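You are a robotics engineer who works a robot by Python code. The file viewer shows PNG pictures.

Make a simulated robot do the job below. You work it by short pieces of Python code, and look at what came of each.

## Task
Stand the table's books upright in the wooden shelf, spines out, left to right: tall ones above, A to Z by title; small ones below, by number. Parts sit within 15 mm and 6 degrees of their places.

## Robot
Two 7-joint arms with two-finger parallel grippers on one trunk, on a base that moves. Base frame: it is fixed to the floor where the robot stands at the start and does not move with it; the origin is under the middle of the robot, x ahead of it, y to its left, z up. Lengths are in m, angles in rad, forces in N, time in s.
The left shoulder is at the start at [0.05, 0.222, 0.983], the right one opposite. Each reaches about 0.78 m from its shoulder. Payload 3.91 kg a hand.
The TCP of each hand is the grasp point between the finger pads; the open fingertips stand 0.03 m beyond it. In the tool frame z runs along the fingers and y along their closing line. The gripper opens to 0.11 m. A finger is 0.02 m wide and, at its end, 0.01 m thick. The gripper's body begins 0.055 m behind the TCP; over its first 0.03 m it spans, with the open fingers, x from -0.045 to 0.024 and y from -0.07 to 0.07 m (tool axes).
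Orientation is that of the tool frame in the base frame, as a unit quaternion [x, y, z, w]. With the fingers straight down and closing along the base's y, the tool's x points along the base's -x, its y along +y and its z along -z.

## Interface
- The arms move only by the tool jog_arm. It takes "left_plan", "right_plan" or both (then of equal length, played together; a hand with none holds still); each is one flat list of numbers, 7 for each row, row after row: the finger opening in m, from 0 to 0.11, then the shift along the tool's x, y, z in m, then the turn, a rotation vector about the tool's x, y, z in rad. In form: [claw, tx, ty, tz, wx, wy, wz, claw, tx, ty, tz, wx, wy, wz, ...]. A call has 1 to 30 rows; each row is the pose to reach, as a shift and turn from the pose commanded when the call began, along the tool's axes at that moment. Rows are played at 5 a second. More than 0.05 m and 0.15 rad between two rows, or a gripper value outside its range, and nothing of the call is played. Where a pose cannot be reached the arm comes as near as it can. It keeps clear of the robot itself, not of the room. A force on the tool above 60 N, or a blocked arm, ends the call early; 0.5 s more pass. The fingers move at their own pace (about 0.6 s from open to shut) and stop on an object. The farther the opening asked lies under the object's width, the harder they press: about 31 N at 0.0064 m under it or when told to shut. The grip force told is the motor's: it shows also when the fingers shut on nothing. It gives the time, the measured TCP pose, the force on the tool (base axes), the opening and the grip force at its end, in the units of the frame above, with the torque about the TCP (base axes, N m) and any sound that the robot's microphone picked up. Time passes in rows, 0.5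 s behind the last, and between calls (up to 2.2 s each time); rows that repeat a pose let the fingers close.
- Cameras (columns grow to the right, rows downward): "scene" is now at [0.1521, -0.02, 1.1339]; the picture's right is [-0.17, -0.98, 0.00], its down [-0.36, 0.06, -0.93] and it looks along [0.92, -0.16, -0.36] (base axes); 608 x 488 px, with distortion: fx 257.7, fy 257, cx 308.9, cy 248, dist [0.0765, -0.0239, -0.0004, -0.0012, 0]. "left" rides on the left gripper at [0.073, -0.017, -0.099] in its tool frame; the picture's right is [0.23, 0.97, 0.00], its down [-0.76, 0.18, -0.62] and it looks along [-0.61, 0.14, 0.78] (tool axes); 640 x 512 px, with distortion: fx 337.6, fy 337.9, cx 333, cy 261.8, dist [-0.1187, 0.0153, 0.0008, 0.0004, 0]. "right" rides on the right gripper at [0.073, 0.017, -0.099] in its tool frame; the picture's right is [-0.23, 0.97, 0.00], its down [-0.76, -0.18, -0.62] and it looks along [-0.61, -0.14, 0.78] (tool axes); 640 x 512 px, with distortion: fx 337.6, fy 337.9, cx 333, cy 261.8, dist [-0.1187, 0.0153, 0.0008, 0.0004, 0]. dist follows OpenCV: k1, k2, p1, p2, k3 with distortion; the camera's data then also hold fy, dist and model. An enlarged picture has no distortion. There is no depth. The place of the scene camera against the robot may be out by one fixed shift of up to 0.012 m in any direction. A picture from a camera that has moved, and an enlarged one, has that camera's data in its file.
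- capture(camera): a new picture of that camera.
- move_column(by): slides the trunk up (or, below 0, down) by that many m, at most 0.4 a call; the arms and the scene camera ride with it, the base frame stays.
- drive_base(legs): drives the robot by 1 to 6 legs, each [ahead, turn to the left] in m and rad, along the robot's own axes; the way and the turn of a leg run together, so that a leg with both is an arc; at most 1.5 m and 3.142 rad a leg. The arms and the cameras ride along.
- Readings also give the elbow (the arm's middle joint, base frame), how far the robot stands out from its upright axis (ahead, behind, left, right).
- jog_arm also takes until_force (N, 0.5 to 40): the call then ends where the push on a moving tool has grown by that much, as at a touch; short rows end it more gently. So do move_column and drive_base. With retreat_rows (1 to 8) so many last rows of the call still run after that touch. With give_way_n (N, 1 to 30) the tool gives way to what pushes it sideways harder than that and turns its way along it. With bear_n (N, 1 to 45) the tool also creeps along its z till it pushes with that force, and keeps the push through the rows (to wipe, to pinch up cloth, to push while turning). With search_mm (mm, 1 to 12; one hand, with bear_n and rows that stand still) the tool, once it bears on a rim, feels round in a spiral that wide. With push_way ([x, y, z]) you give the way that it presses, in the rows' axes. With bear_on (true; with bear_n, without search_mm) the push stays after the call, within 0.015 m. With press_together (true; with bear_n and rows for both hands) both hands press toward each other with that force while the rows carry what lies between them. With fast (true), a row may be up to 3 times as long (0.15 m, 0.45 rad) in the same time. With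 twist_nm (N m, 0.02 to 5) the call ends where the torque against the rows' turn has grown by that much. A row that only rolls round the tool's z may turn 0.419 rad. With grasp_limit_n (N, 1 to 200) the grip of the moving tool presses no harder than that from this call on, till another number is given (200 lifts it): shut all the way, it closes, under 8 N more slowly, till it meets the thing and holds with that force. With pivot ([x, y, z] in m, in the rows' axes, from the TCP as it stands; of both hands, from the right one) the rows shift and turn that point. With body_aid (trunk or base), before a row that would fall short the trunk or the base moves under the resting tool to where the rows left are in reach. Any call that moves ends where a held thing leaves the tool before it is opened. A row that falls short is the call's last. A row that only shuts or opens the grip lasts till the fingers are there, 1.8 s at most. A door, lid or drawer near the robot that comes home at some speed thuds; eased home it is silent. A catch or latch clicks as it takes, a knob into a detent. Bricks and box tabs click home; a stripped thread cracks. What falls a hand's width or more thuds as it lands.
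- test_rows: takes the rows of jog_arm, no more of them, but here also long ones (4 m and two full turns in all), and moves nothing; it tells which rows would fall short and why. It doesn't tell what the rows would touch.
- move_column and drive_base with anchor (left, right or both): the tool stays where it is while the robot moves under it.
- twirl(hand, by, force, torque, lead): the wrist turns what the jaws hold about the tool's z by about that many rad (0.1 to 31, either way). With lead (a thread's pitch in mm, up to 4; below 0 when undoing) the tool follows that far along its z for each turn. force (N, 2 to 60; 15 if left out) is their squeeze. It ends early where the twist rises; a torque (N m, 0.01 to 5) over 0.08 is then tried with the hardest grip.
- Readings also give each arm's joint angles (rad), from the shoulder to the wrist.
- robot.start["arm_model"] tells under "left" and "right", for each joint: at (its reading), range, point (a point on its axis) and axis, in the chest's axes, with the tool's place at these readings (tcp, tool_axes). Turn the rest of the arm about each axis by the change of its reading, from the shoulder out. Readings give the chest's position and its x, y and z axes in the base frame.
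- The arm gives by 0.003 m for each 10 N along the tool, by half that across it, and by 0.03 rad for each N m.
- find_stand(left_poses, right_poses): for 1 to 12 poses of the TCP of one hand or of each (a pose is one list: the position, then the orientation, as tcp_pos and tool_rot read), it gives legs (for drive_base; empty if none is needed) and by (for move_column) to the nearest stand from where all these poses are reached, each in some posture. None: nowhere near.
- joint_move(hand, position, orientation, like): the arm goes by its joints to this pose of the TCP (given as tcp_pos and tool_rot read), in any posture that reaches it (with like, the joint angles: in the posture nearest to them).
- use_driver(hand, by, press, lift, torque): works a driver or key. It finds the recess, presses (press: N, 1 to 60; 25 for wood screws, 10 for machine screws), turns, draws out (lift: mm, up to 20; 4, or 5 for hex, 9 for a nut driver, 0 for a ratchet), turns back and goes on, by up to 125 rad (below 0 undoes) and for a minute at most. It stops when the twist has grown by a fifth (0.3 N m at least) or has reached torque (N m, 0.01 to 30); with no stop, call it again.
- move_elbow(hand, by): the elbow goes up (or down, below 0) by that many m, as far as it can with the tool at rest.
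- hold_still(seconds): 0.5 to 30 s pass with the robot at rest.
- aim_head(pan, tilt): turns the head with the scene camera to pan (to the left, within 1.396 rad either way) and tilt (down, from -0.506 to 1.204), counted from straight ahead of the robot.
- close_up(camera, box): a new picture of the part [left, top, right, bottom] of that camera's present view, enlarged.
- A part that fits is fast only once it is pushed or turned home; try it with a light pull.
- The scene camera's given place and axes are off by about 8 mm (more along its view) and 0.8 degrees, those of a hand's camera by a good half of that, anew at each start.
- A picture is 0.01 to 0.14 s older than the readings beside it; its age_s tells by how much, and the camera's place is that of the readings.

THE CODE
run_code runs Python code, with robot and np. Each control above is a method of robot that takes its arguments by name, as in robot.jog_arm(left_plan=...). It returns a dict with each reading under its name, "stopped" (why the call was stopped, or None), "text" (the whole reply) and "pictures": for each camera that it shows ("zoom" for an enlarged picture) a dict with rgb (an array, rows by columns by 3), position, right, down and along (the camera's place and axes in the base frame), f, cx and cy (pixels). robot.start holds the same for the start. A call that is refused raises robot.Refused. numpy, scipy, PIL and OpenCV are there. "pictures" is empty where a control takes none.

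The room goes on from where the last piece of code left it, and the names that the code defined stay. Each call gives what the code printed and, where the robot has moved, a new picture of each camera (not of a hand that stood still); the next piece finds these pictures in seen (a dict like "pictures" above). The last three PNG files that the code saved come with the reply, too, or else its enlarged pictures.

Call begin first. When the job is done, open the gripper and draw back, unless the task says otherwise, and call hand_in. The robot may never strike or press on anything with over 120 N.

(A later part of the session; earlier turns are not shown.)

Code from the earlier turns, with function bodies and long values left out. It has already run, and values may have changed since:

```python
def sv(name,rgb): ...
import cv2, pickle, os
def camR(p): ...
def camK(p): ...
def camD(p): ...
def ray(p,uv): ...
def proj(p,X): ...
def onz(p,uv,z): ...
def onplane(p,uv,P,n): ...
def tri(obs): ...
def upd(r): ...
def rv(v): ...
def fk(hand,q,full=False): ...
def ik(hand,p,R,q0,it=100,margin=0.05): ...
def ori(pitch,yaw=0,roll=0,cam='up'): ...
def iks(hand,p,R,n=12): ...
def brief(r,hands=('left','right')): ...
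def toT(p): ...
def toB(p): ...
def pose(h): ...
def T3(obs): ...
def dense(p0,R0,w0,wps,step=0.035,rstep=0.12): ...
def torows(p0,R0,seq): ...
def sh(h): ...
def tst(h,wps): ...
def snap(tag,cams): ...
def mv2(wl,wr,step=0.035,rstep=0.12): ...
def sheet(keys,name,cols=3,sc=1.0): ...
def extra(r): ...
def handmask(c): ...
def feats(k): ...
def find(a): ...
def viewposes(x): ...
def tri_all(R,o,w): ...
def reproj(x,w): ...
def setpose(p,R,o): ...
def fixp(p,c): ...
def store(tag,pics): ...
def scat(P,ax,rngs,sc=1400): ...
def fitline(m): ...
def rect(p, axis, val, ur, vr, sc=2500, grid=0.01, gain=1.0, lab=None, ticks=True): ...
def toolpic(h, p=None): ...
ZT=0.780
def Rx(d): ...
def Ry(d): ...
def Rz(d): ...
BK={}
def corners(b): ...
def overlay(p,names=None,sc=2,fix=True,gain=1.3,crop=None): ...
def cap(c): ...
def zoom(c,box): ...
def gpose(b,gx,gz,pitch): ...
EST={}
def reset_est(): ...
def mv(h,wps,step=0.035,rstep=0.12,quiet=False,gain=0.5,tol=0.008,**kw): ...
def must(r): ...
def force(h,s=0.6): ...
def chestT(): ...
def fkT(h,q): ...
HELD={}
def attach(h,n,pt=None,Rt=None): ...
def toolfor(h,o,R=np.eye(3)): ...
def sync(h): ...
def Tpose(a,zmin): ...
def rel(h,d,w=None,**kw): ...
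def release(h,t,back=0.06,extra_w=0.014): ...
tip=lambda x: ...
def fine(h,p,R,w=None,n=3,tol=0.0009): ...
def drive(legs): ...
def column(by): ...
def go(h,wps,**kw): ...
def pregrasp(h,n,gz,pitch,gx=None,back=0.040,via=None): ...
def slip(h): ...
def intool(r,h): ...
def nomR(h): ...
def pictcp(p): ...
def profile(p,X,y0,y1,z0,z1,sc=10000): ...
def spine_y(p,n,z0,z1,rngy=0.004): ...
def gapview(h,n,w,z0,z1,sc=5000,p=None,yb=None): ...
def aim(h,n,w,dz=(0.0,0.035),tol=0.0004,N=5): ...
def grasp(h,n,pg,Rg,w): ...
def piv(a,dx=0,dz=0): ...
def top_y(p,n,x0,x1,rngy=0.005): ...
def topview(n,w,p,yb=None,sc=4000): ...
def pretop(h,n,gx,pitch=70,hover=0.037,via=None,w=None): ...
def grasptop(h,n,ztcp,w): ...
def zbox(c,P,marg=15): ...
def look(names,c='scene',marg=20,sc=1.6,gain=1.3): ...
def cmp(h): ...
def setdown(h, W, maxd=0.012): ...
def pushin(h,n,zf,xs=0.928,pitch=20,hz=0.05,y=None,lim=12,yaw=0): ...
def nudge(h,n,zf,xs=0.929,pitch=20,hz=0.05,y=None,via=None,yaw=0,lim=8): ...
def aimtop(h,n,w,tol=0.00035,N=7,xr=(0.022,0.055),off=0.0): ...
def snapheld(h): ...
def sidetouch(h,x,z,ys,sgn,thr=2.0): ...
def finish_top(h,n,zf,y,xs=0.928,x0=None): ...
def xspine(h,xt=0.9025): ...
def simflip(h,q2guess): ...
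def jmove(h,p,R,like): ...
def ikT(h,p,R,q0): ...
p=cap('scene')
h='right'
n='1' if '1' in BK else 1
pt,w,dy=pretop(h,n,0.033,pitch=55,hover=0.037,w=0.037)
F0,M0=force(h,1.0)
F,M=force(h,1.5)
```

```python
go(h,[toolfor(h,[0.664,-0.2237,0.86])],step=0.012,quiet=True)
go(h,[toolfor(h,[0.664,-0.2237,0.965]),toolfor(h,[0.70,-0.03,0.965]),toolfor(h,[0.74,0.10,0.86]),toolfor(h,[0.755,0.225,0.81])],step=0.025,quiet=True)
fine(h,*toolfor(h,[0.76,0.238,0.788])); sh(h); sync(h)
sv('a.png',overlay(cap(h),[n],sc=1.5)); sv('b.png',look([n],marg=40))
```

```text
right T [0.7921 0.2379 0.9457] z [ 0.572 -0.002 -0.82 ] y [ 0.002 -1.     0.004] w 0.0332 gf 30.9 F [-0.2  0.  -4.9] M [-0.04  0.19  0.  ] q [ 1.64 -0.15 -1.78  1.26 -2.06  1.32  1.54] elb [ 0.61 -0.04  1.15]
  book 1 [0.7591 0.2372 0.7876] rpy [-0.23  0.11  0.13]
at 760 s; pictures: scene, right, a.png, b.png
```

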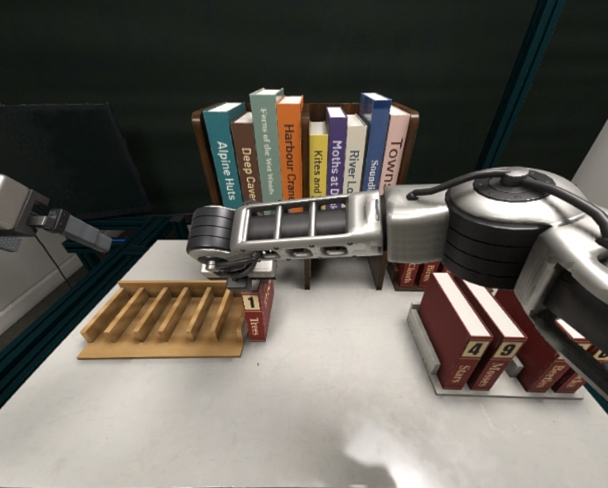

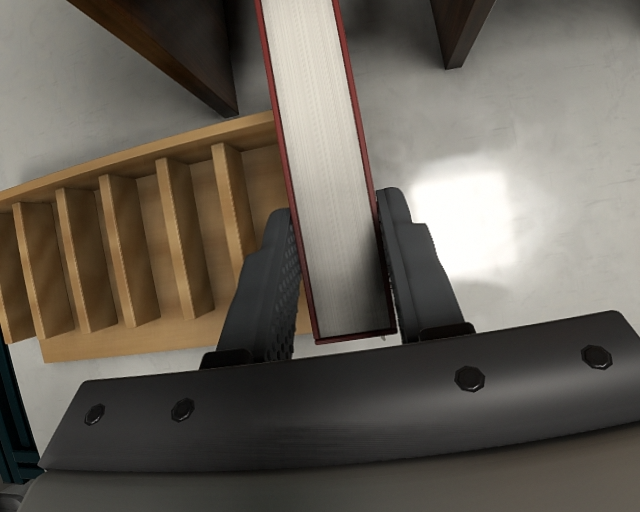

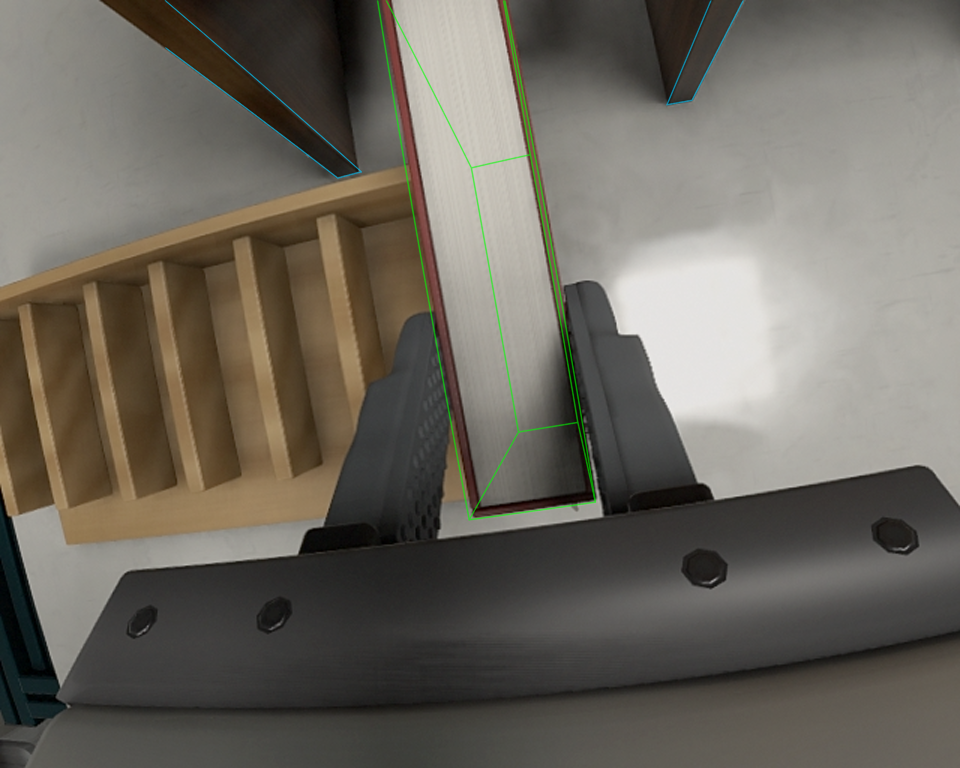

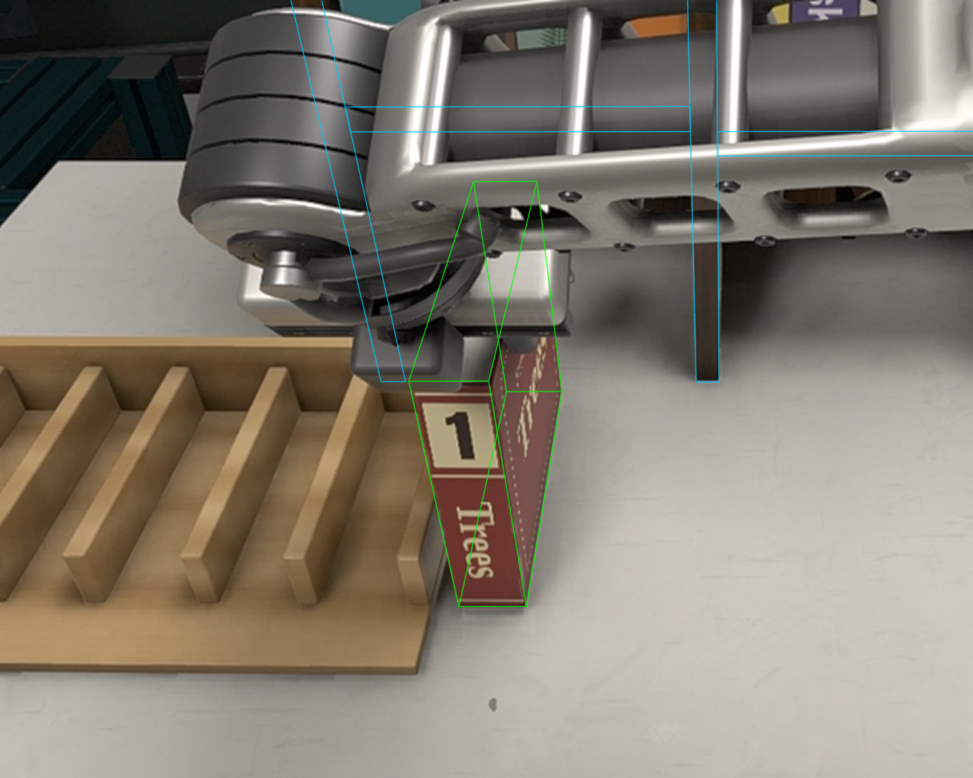

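```python
r=mv(h,[toolfor(h,[0.845,0.238,0.787])],step=0.006,until_force=4,gain=0.3); must(r)
fine(h,*toolfor(h,[0.845,0.238,0.786]),n=2)
setdown(h,4.5)
sv('a.png',overlay(cap(h),[n],sc=1.5))
```

```text
right T [0.8779 0.2384 0.9452] z [ 0.572 -0.002 -0.82 ] y [ 0.002 -1.     0.004] w 0.0332 gf 30.4 F [ 1.4  0.2 -4.8] M [-0.02  0.2  -0.01] q [ 1.57 -0.3  -1.75  0.72 -1.99  1.17  1.17] elb [0.6  0.   1.13]
  mean F [ 0.17  0.47 -5.2 ] M [0.    0.199 0.02 ] w 0.0332
  note: stopped in row 8 (right hand): the force on the tool changed by as much as was asked; the commanded pose now lies on the row's line, as far along as the tool got
  !! stopped stopped in row 8 (right hand): the force on the tool changed by as much as was asked; the commanded pose now lies on the row's line, as far along as the tool got err 0.0086 0.003
  mean F [ 0.06 -0.19 -2.6 ] M [0.003 0.158 0.   ] w 0.0332
  mean F [ 0.95  0.3  -0.3 ] M [-0.012  0.206  0.   ] w 0.0332
  book 1 [0.8435 0.238  0.7817] rpy [-0.12  0.12  0.16]
at 769 s; pictures: scene, right, a.png
```

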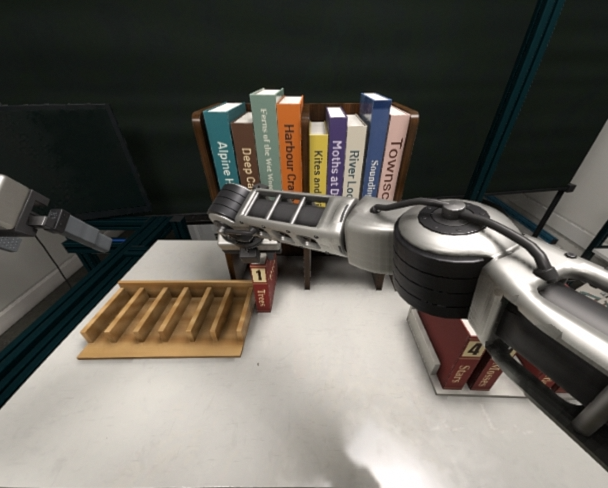

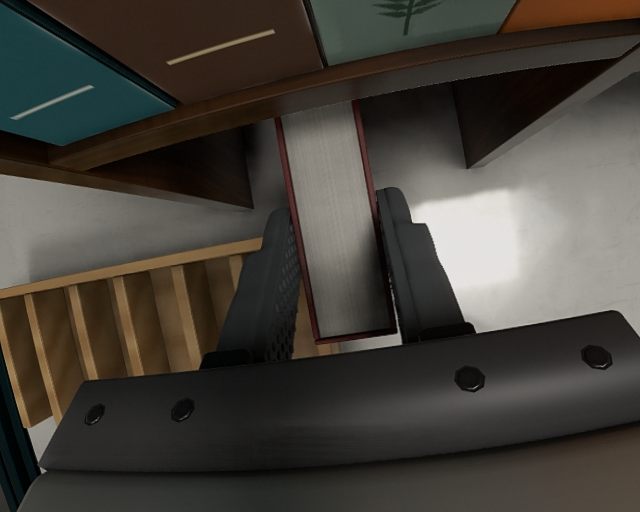

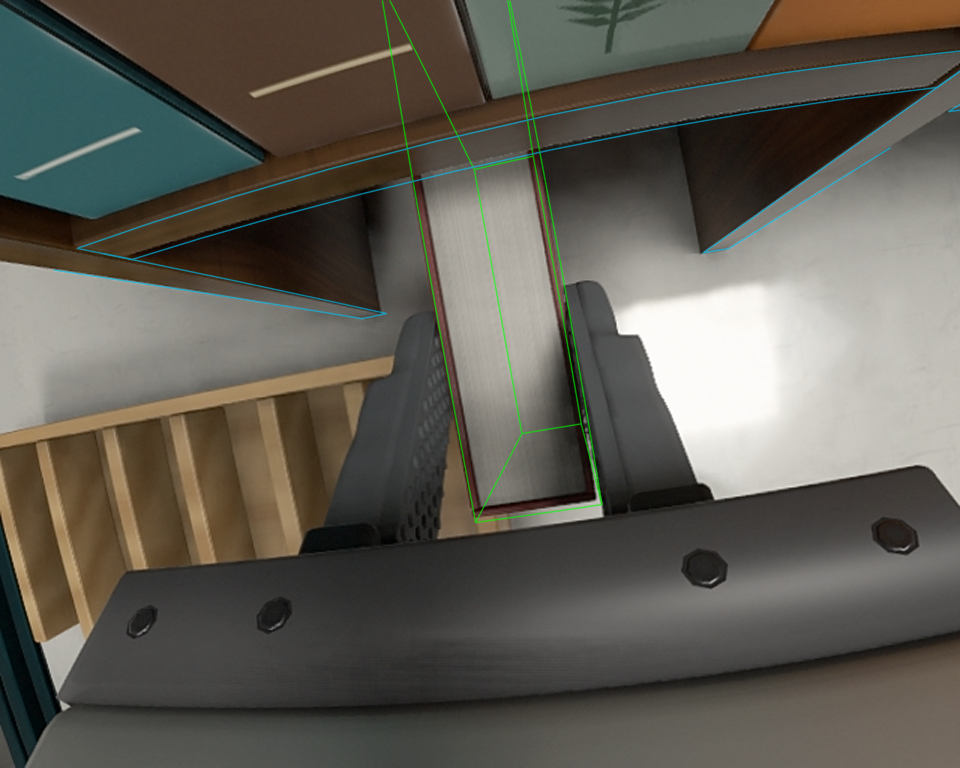

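```python
def release_up(h,t,extra_w=0.010,d=(-0.035,0,0.05)):
    p,R=EST[h]; sync(h)
    must(mv(h,[(p,R,t+0.004),(p,R,t+0.004),(p,R,t+extra_w),(p,R,t+extra_w)],quiet=True,gain=0.3))
    n=HELD.pop(h)[0]; BK[n]['o'][2]=ZT; BK[n]['R']=np.eye(3)
    must(rel(h,d,step=0.015,quiet=True))
release_up(h,0.033)
go(h,[([0.76,0.15,1.04],ori(55),0.037),([0.72,-0.15,1.08],ori(55),0.037)],quiet=True); sh(h)
sv('b.png',look([n],marg=40))
h='left'; sh(h)
print(tst(h,[([0.74,0.30,0.98],ori(30),0.045),([0.79,0.238,0.895],ori(25),0.045)]))
```

```text
book 1 [0.8435 0.238  0.7817] rpy [-0.12  0.12  0.16]
  right T [ 0.7197 -0.1508  1.0772] z [ 0.572  0.004 -0.82 ] y [-0.001 -1.    -0.006] w 0.0373 gf 0.1 F [-0.6  0.3  0.6] M [-0.02  0.04 -0.06] q [ 1.92  1.23 -1.59  2.18 -1.8   1.4   0.99] elb [ 0.44 -0.38  1.18]
  left T [0.7039 0.4695 1.0858] z [ 0.573 -0.    -0.819] y [ 0.001 -1.     0.001] w 0.1098 gf 0.0 F [ 1.   0.9 -0.7] M [-0.02 -0.01  0.  ] q [ 1.6   1.44 -1.21  2.13  1.4  -1.42 -2.46] elb [0.38 0.64 1.15]
every row is in reach
at 775 s; pictures: scene, right, b.png
```

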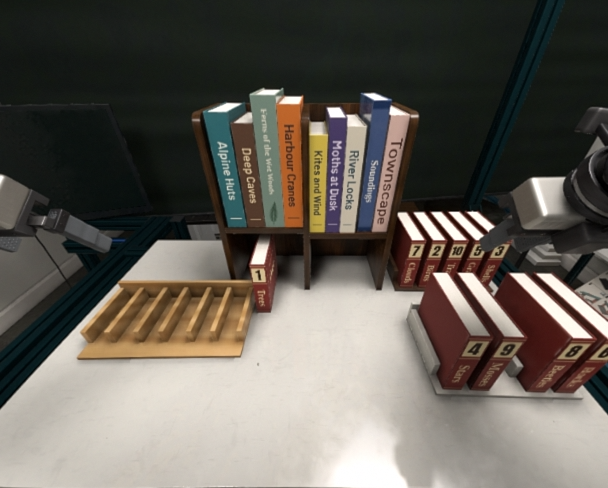

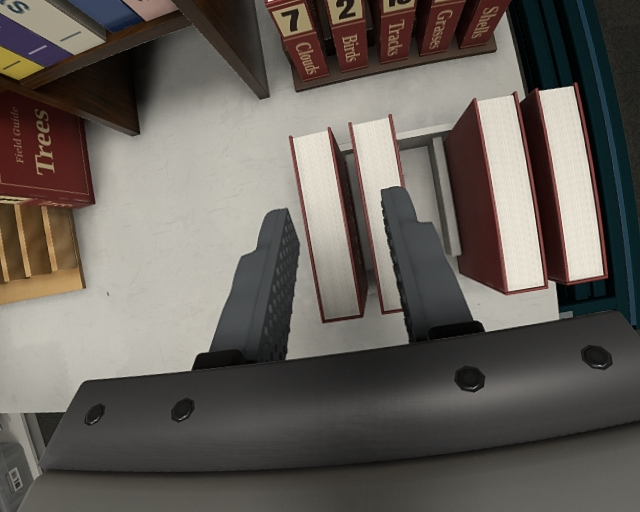

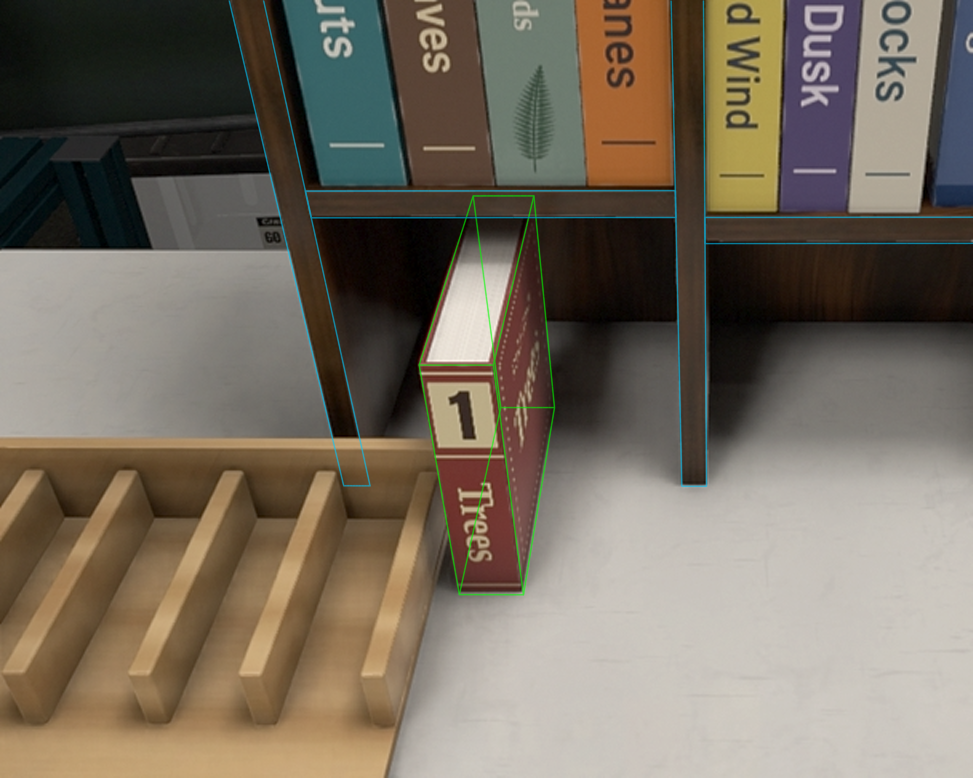

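```python
h='left'; w=0.045
go(h,[([0.74,0.30,0.98],ori(30),w),([0.79,0.238,0.895],ori(25),w)],quiet=True); fine(h,np.array([0.805,0.238,0.882]),ori(25),w); sh(h)
p=cap(h); sv('a.png',overlay(p,[n],sc=1.5))
p2,yb,dy=aim(h,n,w,dz=(-0.01,0.03))
sv('b.png',rect(p,'z',0.84,(0.40,0.20),(0.96,0.82),sc=4000,gain=1.3,lab='rail'))
```

```text
left T [0.8061 0.2375 0.8821] z [ 0.907 -0.    -0.421] y [-0.001 -1.    -0.002] w 0.0456 gf 0.2 F [ 0.1 -0.2  1.2] M [ 0.02 -0.    0.01] q [ 1.07  0.65 -1.59  1.92 -0.08 -1.26 -1.54] elb [0.54 0.51 1.02]
  aim 1 dy 0.0015 t 0.0324 y 0.2376
  aim 1 dy -0.0006 t 0.0326 y 0.2396
  aim 1 dy 0.0007 t 0.0328 y 0.2388
  aim 1 dy -0.0004 t 0.0328 y 0.2381
at 780 s; pictures: scene, left, a.png, b.png
```

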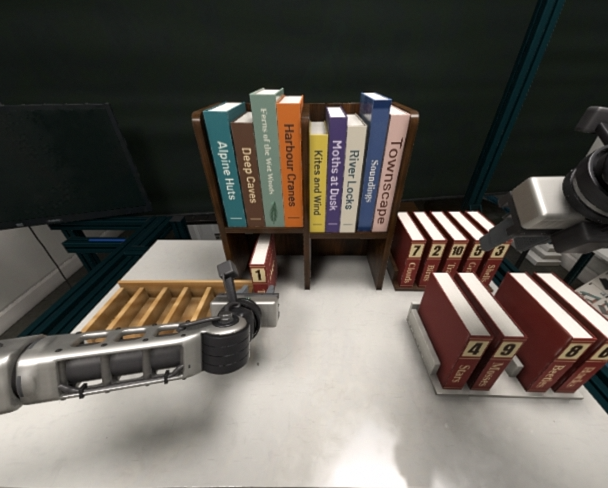

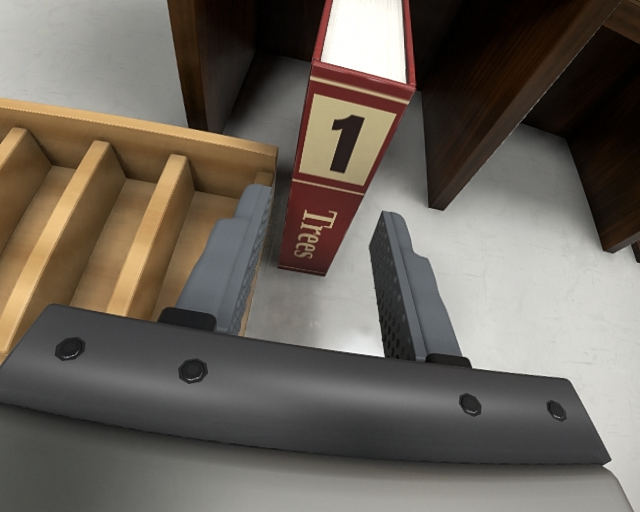

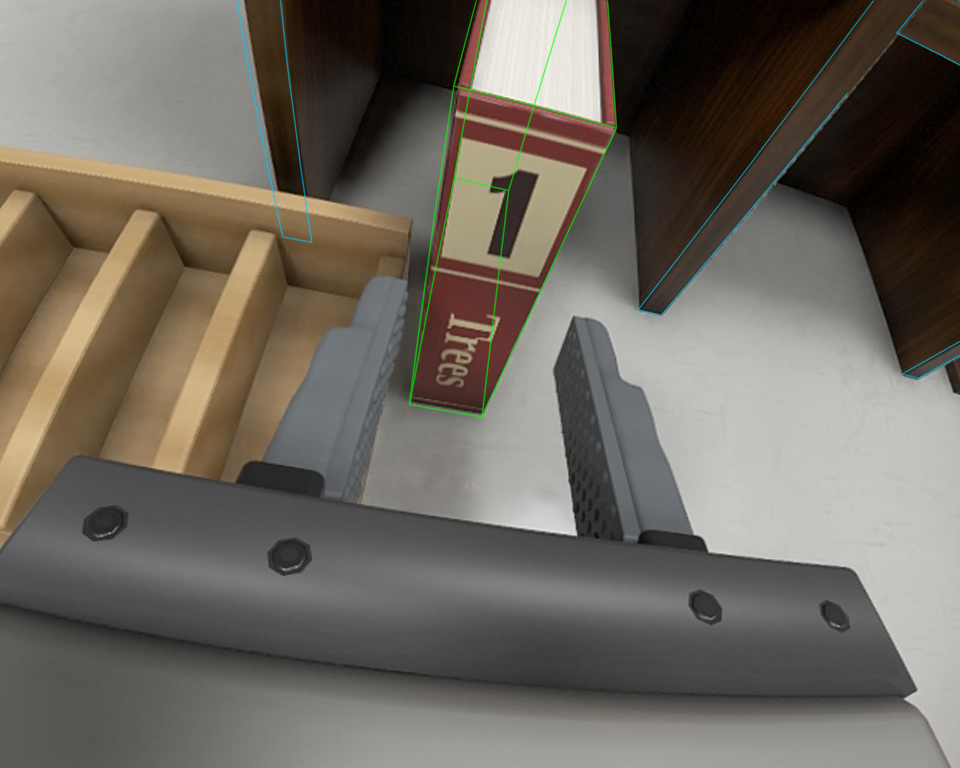

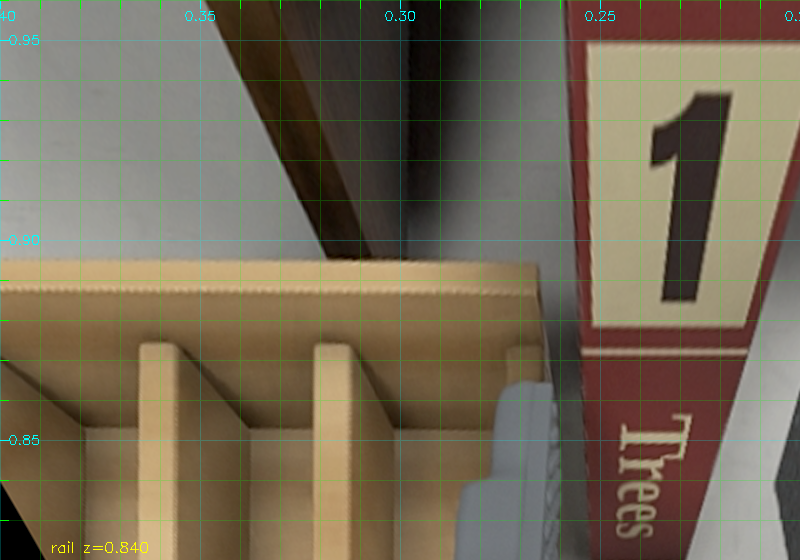

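```python
BK[n]['o'][0]=0.8440
grasp(h,n,np.array([0.8315,0.238,0.882]),ori(25),w); snapheld(h)
force(h,1.0)
p,R=EST[h]
r=mv(h,[([0.890,p[1],p[2]+0.0005],R)],step=0.004,until_force=9,gain=0.3); must(r)
force(h,1.0); sync(h)
sv('a.png',overlay(cap(h),[n],sc=1.5))
```

```text
left T [0.8304 0.2373 0.8828] z [ 0.908  0.002 -0.419] y [ 0.002 -1.    -0.   ] w 0.0332 gf 31.0 F [ 0.2  0.4 -0.5] M [-0.01 -0.01  0.02] q [ 1.09  0.62 -1.57  1.82 -0.05 -1.2  -1.56] elb [0.55 0.5  1.02]
  mean F [ 0.88 -0.14 -0.1 ] M [-0.012  0.038 -0.02 ] w 0.0332
  left T [0.8891 0.2377 0.8837] z [ 0.908  0.002 -0.419] y [ 0.002 -1.    -0.   ] w 0.0332 gf 31.3 F [-0.1 -0.   0. ] M [ 0.   -0.01  0.  ] q [ 1.14  0.53 -1.55  1.57  0.01 -1.03 -1.6 ] elb [0.57 0.47 1.03]
  mean F [-0.76  0.08 -1.2 ] M [-0.042 -0.034  0.03 ] w 0.0332
  book 1 [0.9022 0.2377 0.7814] rpy [ 0.02 -0.1   0.13]
at 788 s; pictures: scene, left, a.png
```

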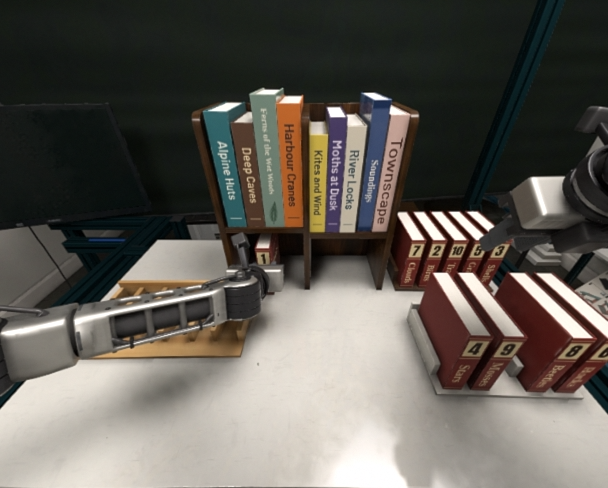

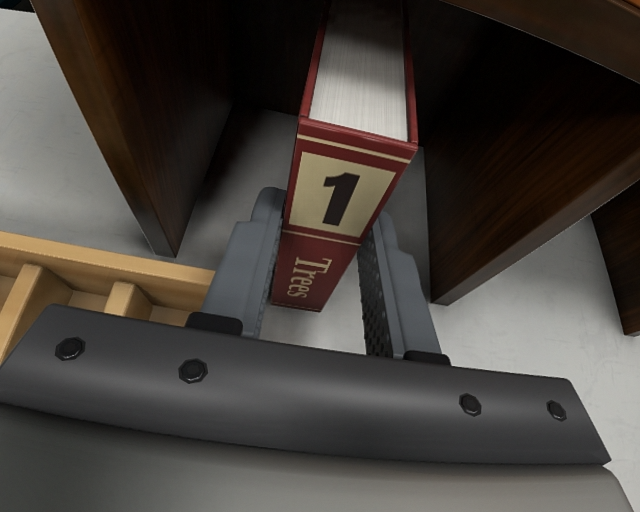

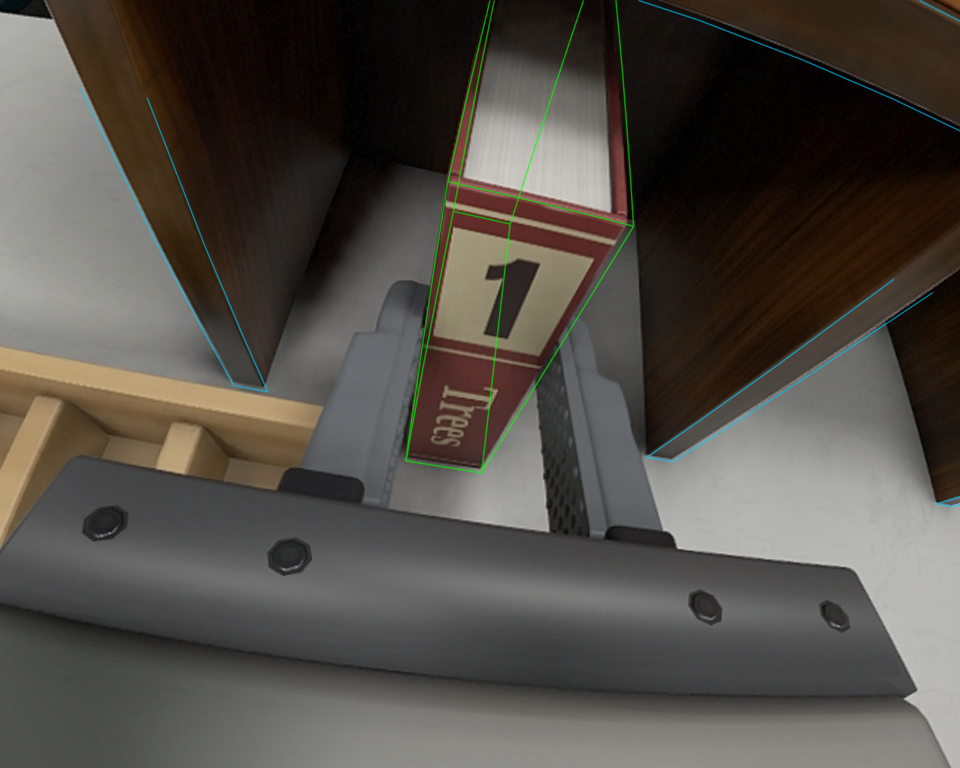

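```python
p,R=EST[h]; pz=p[2]
r=mv(h,[([0.890,0.262,pz],R)],step=0.003,until_force=4,gain=0.3); must(r); force(h,1.0)
r=mv(h,[([0.890,0.290,pz],R)],step=0.003,until_force=4,gain=0.3); must(r); force(h,1.0); sync(h)
p=cap(h); sv('a.png',overlay(p,[n],sc=1.5,gain=1.6)); sv('b.png',rect(p,'z',0.929,(0.35,0.22),(1.0,0.88),sc=5000,gain=1.6,lab='top'))
```

```text
left T [0.8894 0.2609 0.8833] z [ 0.907 -0.005 -0.422] y [-0.005 -1.     0.   ] w 0.0332 gf 31.4 F [ 1.2 -1.8  0.3] M [-0.06 -0.08 -0.13] q [ 1.14  0.6  -1.54  1.6   0.02 -0.99 -1.61] elb [0.56 0.49 1.03]
  mean F [ 0.11 -0.7  -0.5 ] M [-0.037  0.051 -0.11 ] w 0.0332
  left T [0.8904 0.2904 0.8842] z [ 0.905 -0.003 -0.425] y [-0.004 -1.    -0.001] w 0.0332 gf 31.5 F [ 0.7 -0.5 -1.2] M [-0.02  0.17 -0.04] q [ 1.15  0.67 -1.56  1.62  0.04 -0.94 -1.6 ] elb [0.54 0.51 1.04]
  mean F [ 1.09 -0.81 -1.3 ] M [-0.021  0.234 -0.08 ] w 0.0332
  book 1 [0.9027 0.2905 0.782 ] rpy [ 0.03  0.41 -0.23]
at 795 s; pictures: scene, left, a.png, b.png
```

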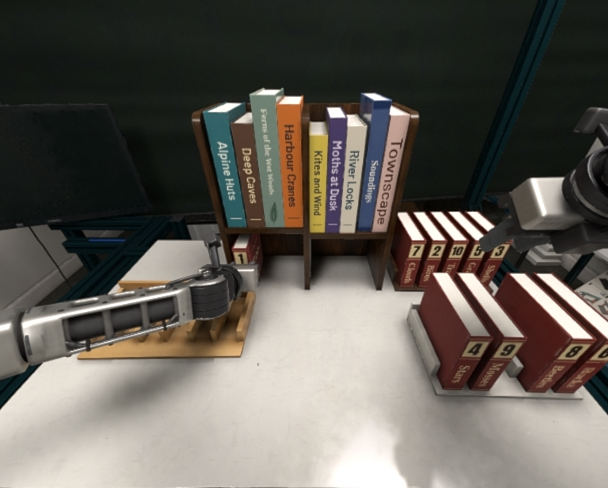

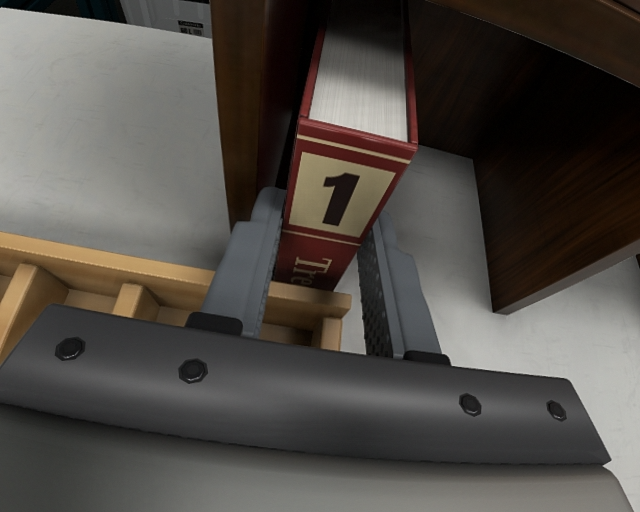

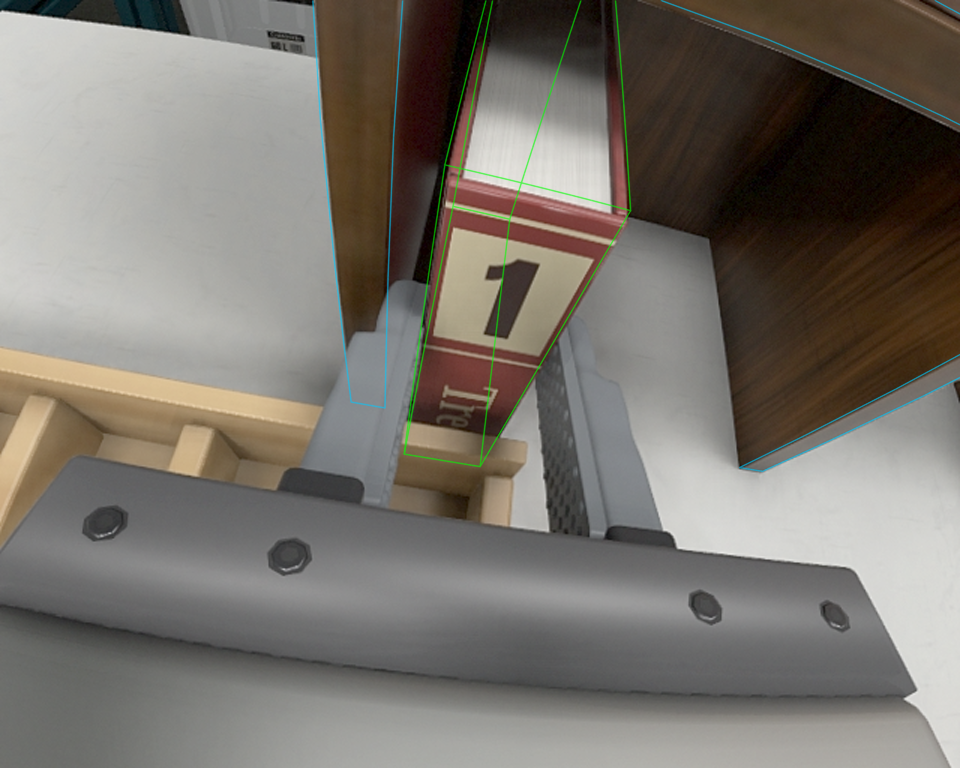

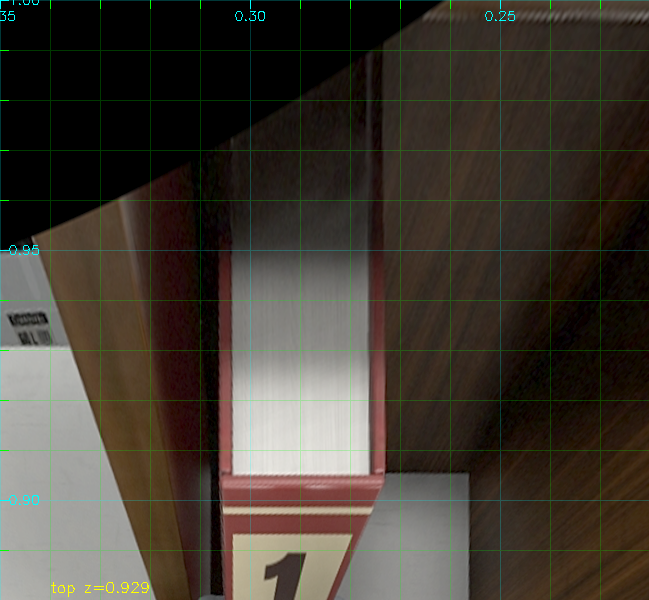

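```python
def slidetouch(h,ys,sgn,thr=2.0,x=None,z=None,R=None,back=0.0008):
    p,R0=EST[h]; R=R0 if R is None else R; x=p[0] if x is None else x; z=p[2] if z is None else z
    Fs=[force(h,1.0) for _ in range(2)]; F0=np.mean([f[0] for f in Fs],0); M0=np.mean([f[1] for f in Fs],0)
    for y in ys:
        must(mv(h,[([x,y,z],R)],quiet=True,gain=0.15)); F,M=force(h,1.0); print('   y cmd %.4f'%y,'meas %.4f'%pose(h)[0][1],'dFy %.2f'%(F[1]-F0[1]),'dM',(M-M0).round(2))
        if -sgn*(F[1]-F0[1])>thr or np.hypot(M[0]-M0[0],M[2]-M0[2])>0.14:
            must(rel(h,[0,-sgn*back,0],gain=0,quiet=True)); return y-sgn*back
    return y
p,R=EST[h]
must(mv(h,[([0.889,0.297,0.883],ori(25))],step=0.002,until_force=3,gain=0.3))
y=slidetouch(h,[0.299,0.3005,0.302,0.3035],+1,x=0.889,z=0.883,R=ori(25)); sync(h)
p=cap(h); sv('a.png',overlay(p,[n],sc=1.5,gain=1.6)); sv('b.png',rect(p,'z',0.929,(0.35,0.22),(1.0,0.88),sc=5000,gain=1.6,lab='top'))
```

```text
left T [0.8879 0.2983 0.8833] z [ 0.907  0.005 -0.422] y [ 0.005 -1.    -0.001] w 0.0332 gf 31.1 F [ 0.3 -0.1  0.5] M [ 0.02  0.01 -0.01] q [ 1.15  0.69 -1.56  1.62  0.02 -0.93 -1.59] elb [0.54 0.52 1.04]
  mean F [0.73 0.34 0.4 ] M [ 0.042  0.066 -0.04 ] w 0.0332
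  mean F [ 1.02  0.74 -0.3 ] M [ 0.038  0.18  -0.03 ] w 0.0332
  mean F [ 1.84 -1.52  2.9 ] M [ 0.013  0.025 -0.08 ] w 0.0332
   y cmd 0.2990 meas 0.2999 dFy -2.06 dM [-0.03 -0.1  -0.04]
  book 1 [0.9016 0.2998 0.782 ] rpy [-0.01  0.15  0.12]
at 801 s; pictures: scene, left, a.png, b.png
```

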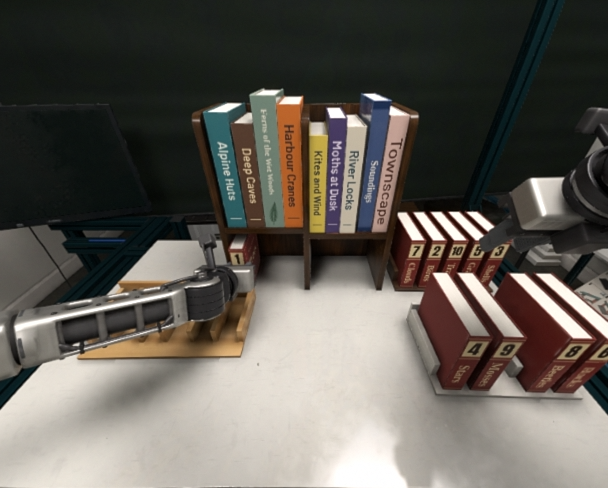

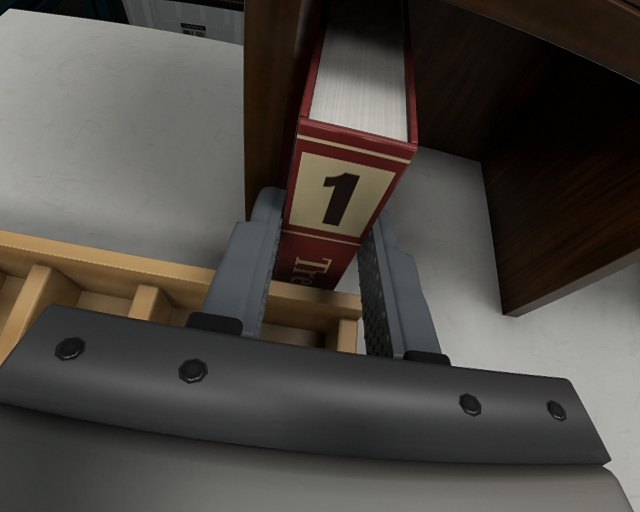

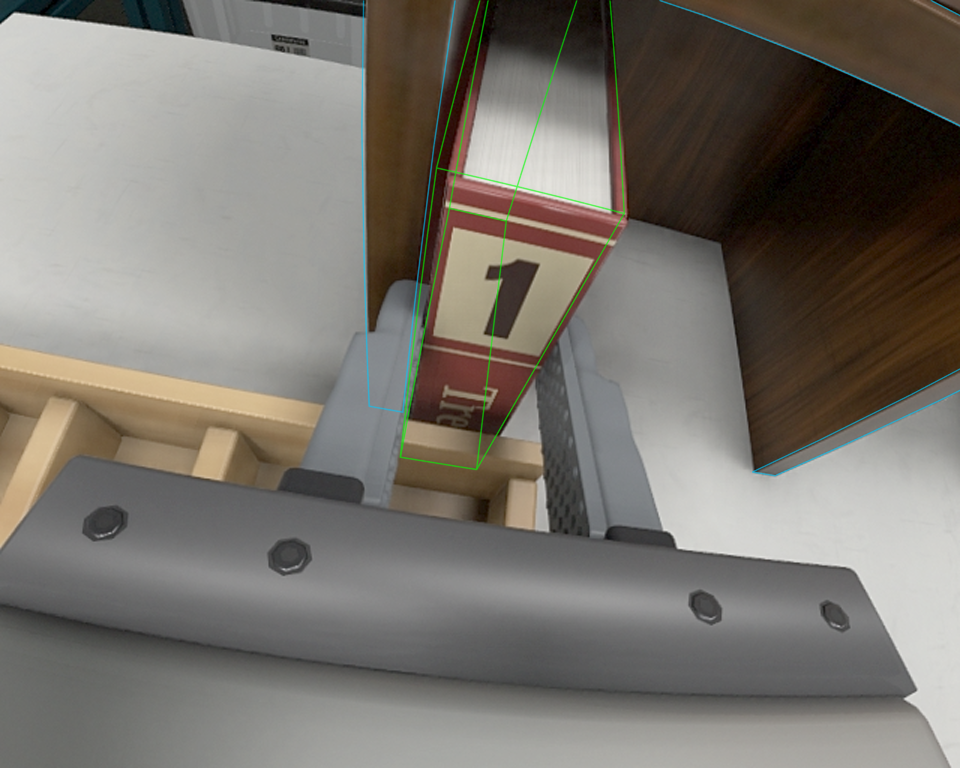

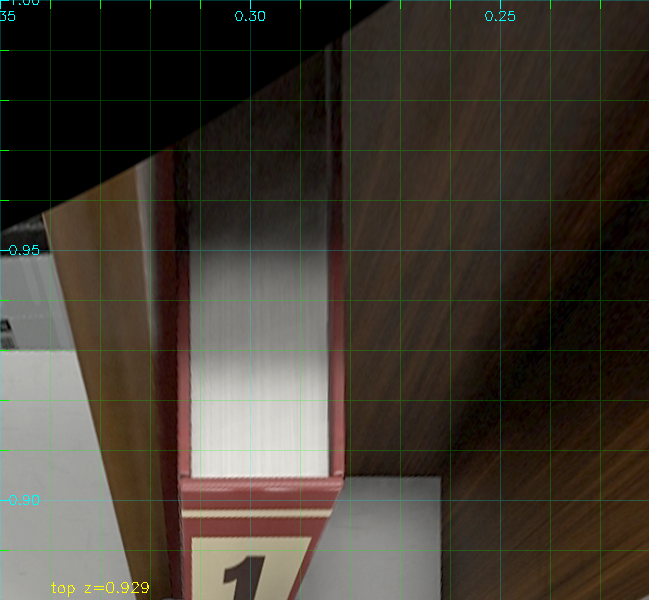

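```python
for y in [0.301,0.3025]:
    must(mv(h,[([0.8888,y,0.8838],ori(25))],quiet=True,gain=0.15)); F,M=force(h,1.5); print(y,pose(h)[0].round(4))
p=cap(h); sv('b.png',rect(p,'z',0.929,(0.35,0.22),(1.0,0.88),sc=5000,gain=1.6,lab='top'))
z=zoom(h,[230,0,450,260]); sv('a.png',255*(z['rgb']/255.)**(1/1.7))
```

```text
mean F [ 0.14 -0.79  0.5 ] M [ 0.044 -0.007 -0.05 ] w 0.0332
0.301 [0.8886 0.3015 0.8824]
  mean F [-0.35 -1.89 -0.7 ] M [-0.113  0.027 -0.14 ] w 0.0332
0.3025 [0.8879 0.3026 0.8832]
at 805 s; pictures: scene, left, b.png, a.png
```

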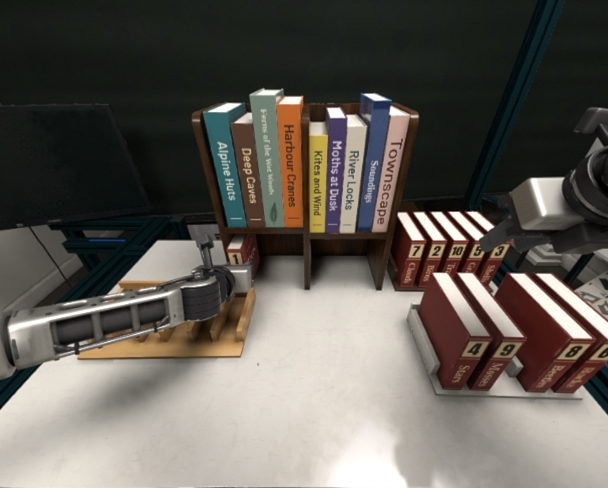

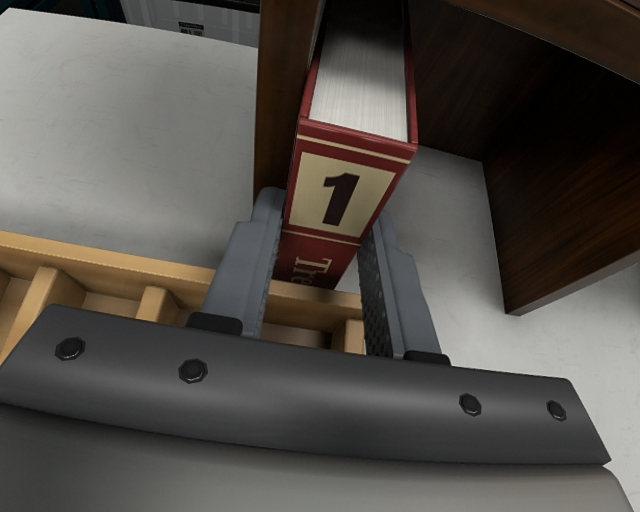

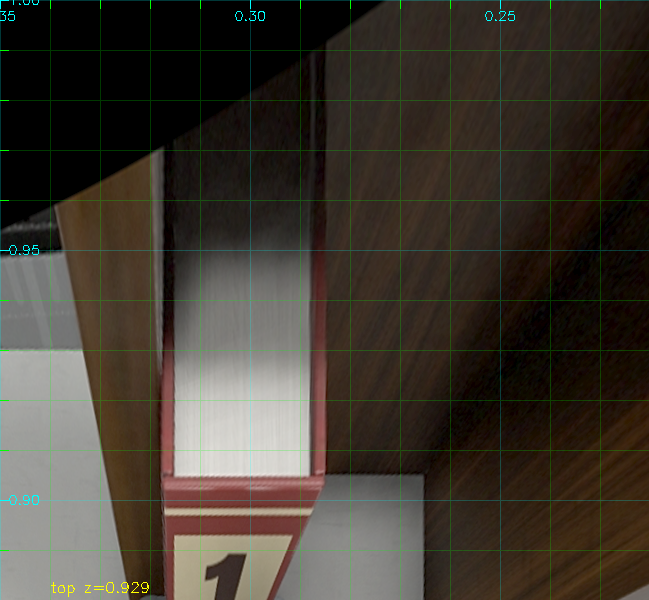

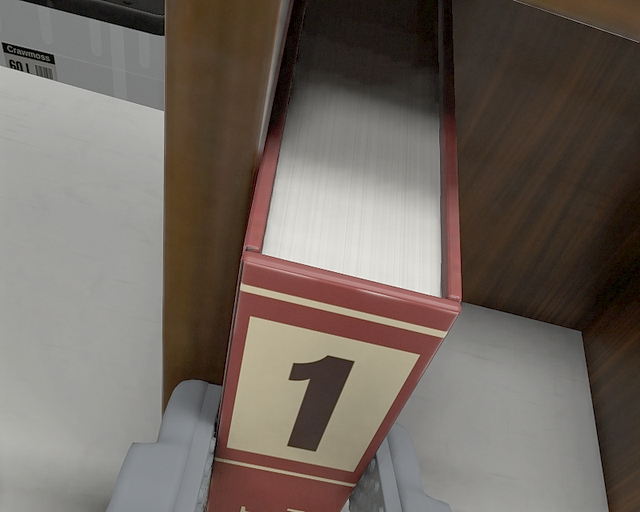

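```python
must(rel(h,[0,-0.0005,0],gain=0,quiet=True))
release(h,0.033,back=0.035,extra_w=0.010)
BK[n].update(o=np.array([0.904,0.3015,ZT]),R=np.eye(3))
pushin(h,n,ZT,xs=0.928,pitch=25,hz=0.098,y=0.300,lim=6)
p=cap(h); BK[n]['o'][1]=0.3015; sv('a.png',overlay(p,[n],sc=1.5,gain=1.6)); sv('b.png',rect(p,'z',0.929,(0.35,0.22),(1.0,0.88),sc=5000,gain=1.6,lab='top'))
go(h,[([0.74,0.32,0.98],ori(30),0.045),([0.70,0.47,1.05],ori(40),0.045)],quiet=True)
```

```text
book 1 [0.901  0.302  0.7808] rpy [0.07 0.   0.02]
  left T [0.8532 0.3025 0.8842] z [ 0.907  0.001 -0.421] y [ 0.    -1.    -0.001] w 0.0429 gf 0.0 F [ 0.5  0.1 -0.6] M [ 0.01  0.   -0.01] q [ 1.12  0.77 -1.56  1.77 -0.02 -1.   -1.57] elb [0.53 0.53 1.04]
  left T [0.8959 0.2999 0.8806] z [ 0.904 -0.003 -0.428] y [-0.002 -1.     0.003] w 0.0047 gf 0.1 F [-1.2  0.6  0.6] M [-0.05  0.02 -0.03] q [ 1.15  0.68 -1.55  1.58  0.04 -0.9  -1.61] elb [0.54 0.51 1.04]
  spine now [0.9262 0.3    0.78  ]
at 816 s; pictures: scene, left, a.png, b.png
```

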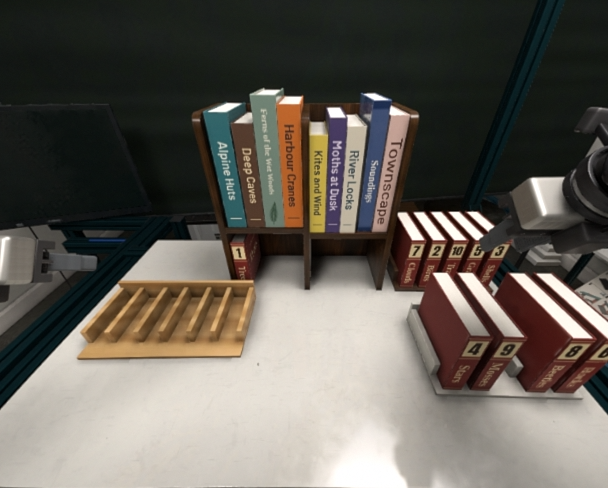

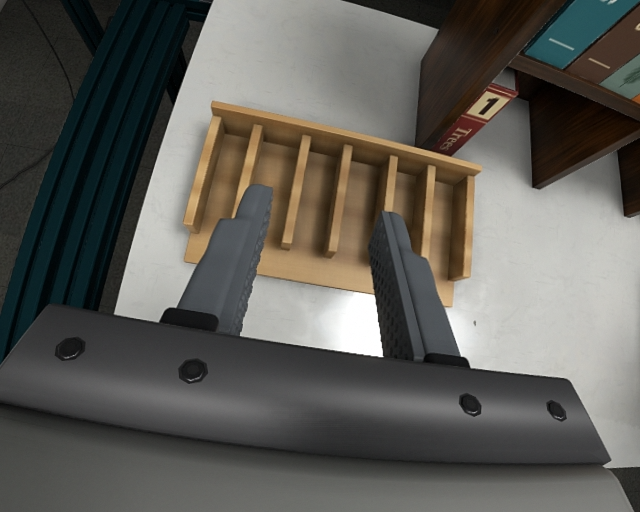

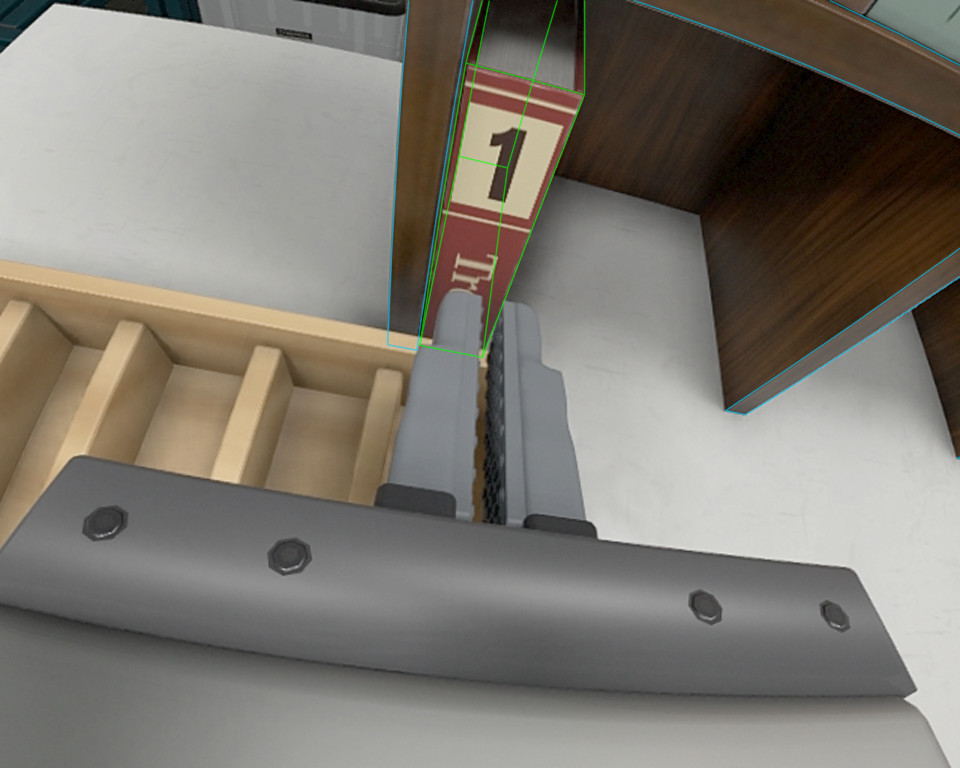

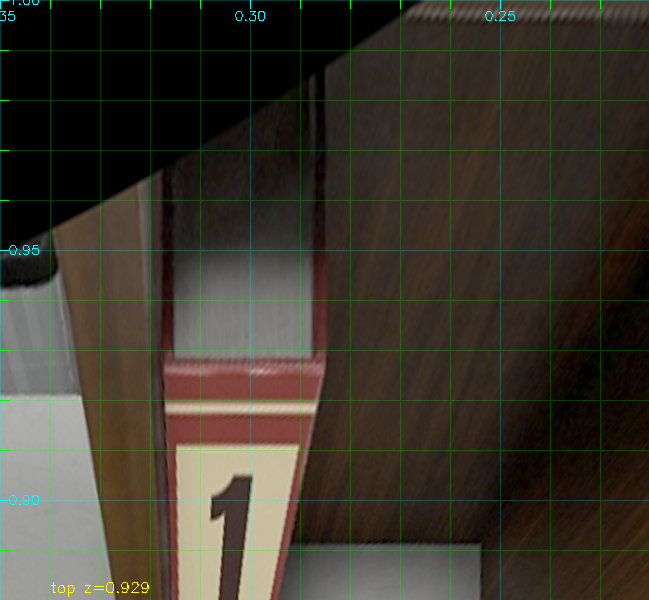

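```python
h='right'; n=2
pt,w,dy=pretop(h,n,0.033,pitch=55,hover=0.037,w=0.037,via=[([0.85,-0.18,1.05],ori(55),0.037)])
sv('b.png',overlay(cap(h),[n,7,10],sc=1.5)); sh(h)
```

```text
aim 2 dy -0.0007 pages 0.0280 y -0.1766
  aim 2 dy -0.0004 pages 0.0280 y -0.1764
  aim 2 dy -0.0004 pages 0.0280 y -0.1765
  aim 2 dy -0.0003 pages 0.0280 y -0.1745
  right T [ 0.9609 -0.1767  0.9772] z [ 0.575  0.002 -0.818] y [-0.002 -1.    -0.004] w 0.0373 gf 0.0 F [0.2 0.3 0.7] M [ 0.03 -0.01  0.01] q [ 1.62  0.64 -1.68  1.01 -1.75  0.96  0.47] elb [ 0.58 -0.27  1.15]
at 820 s; pictures: scene, right, a.png, b.png
```

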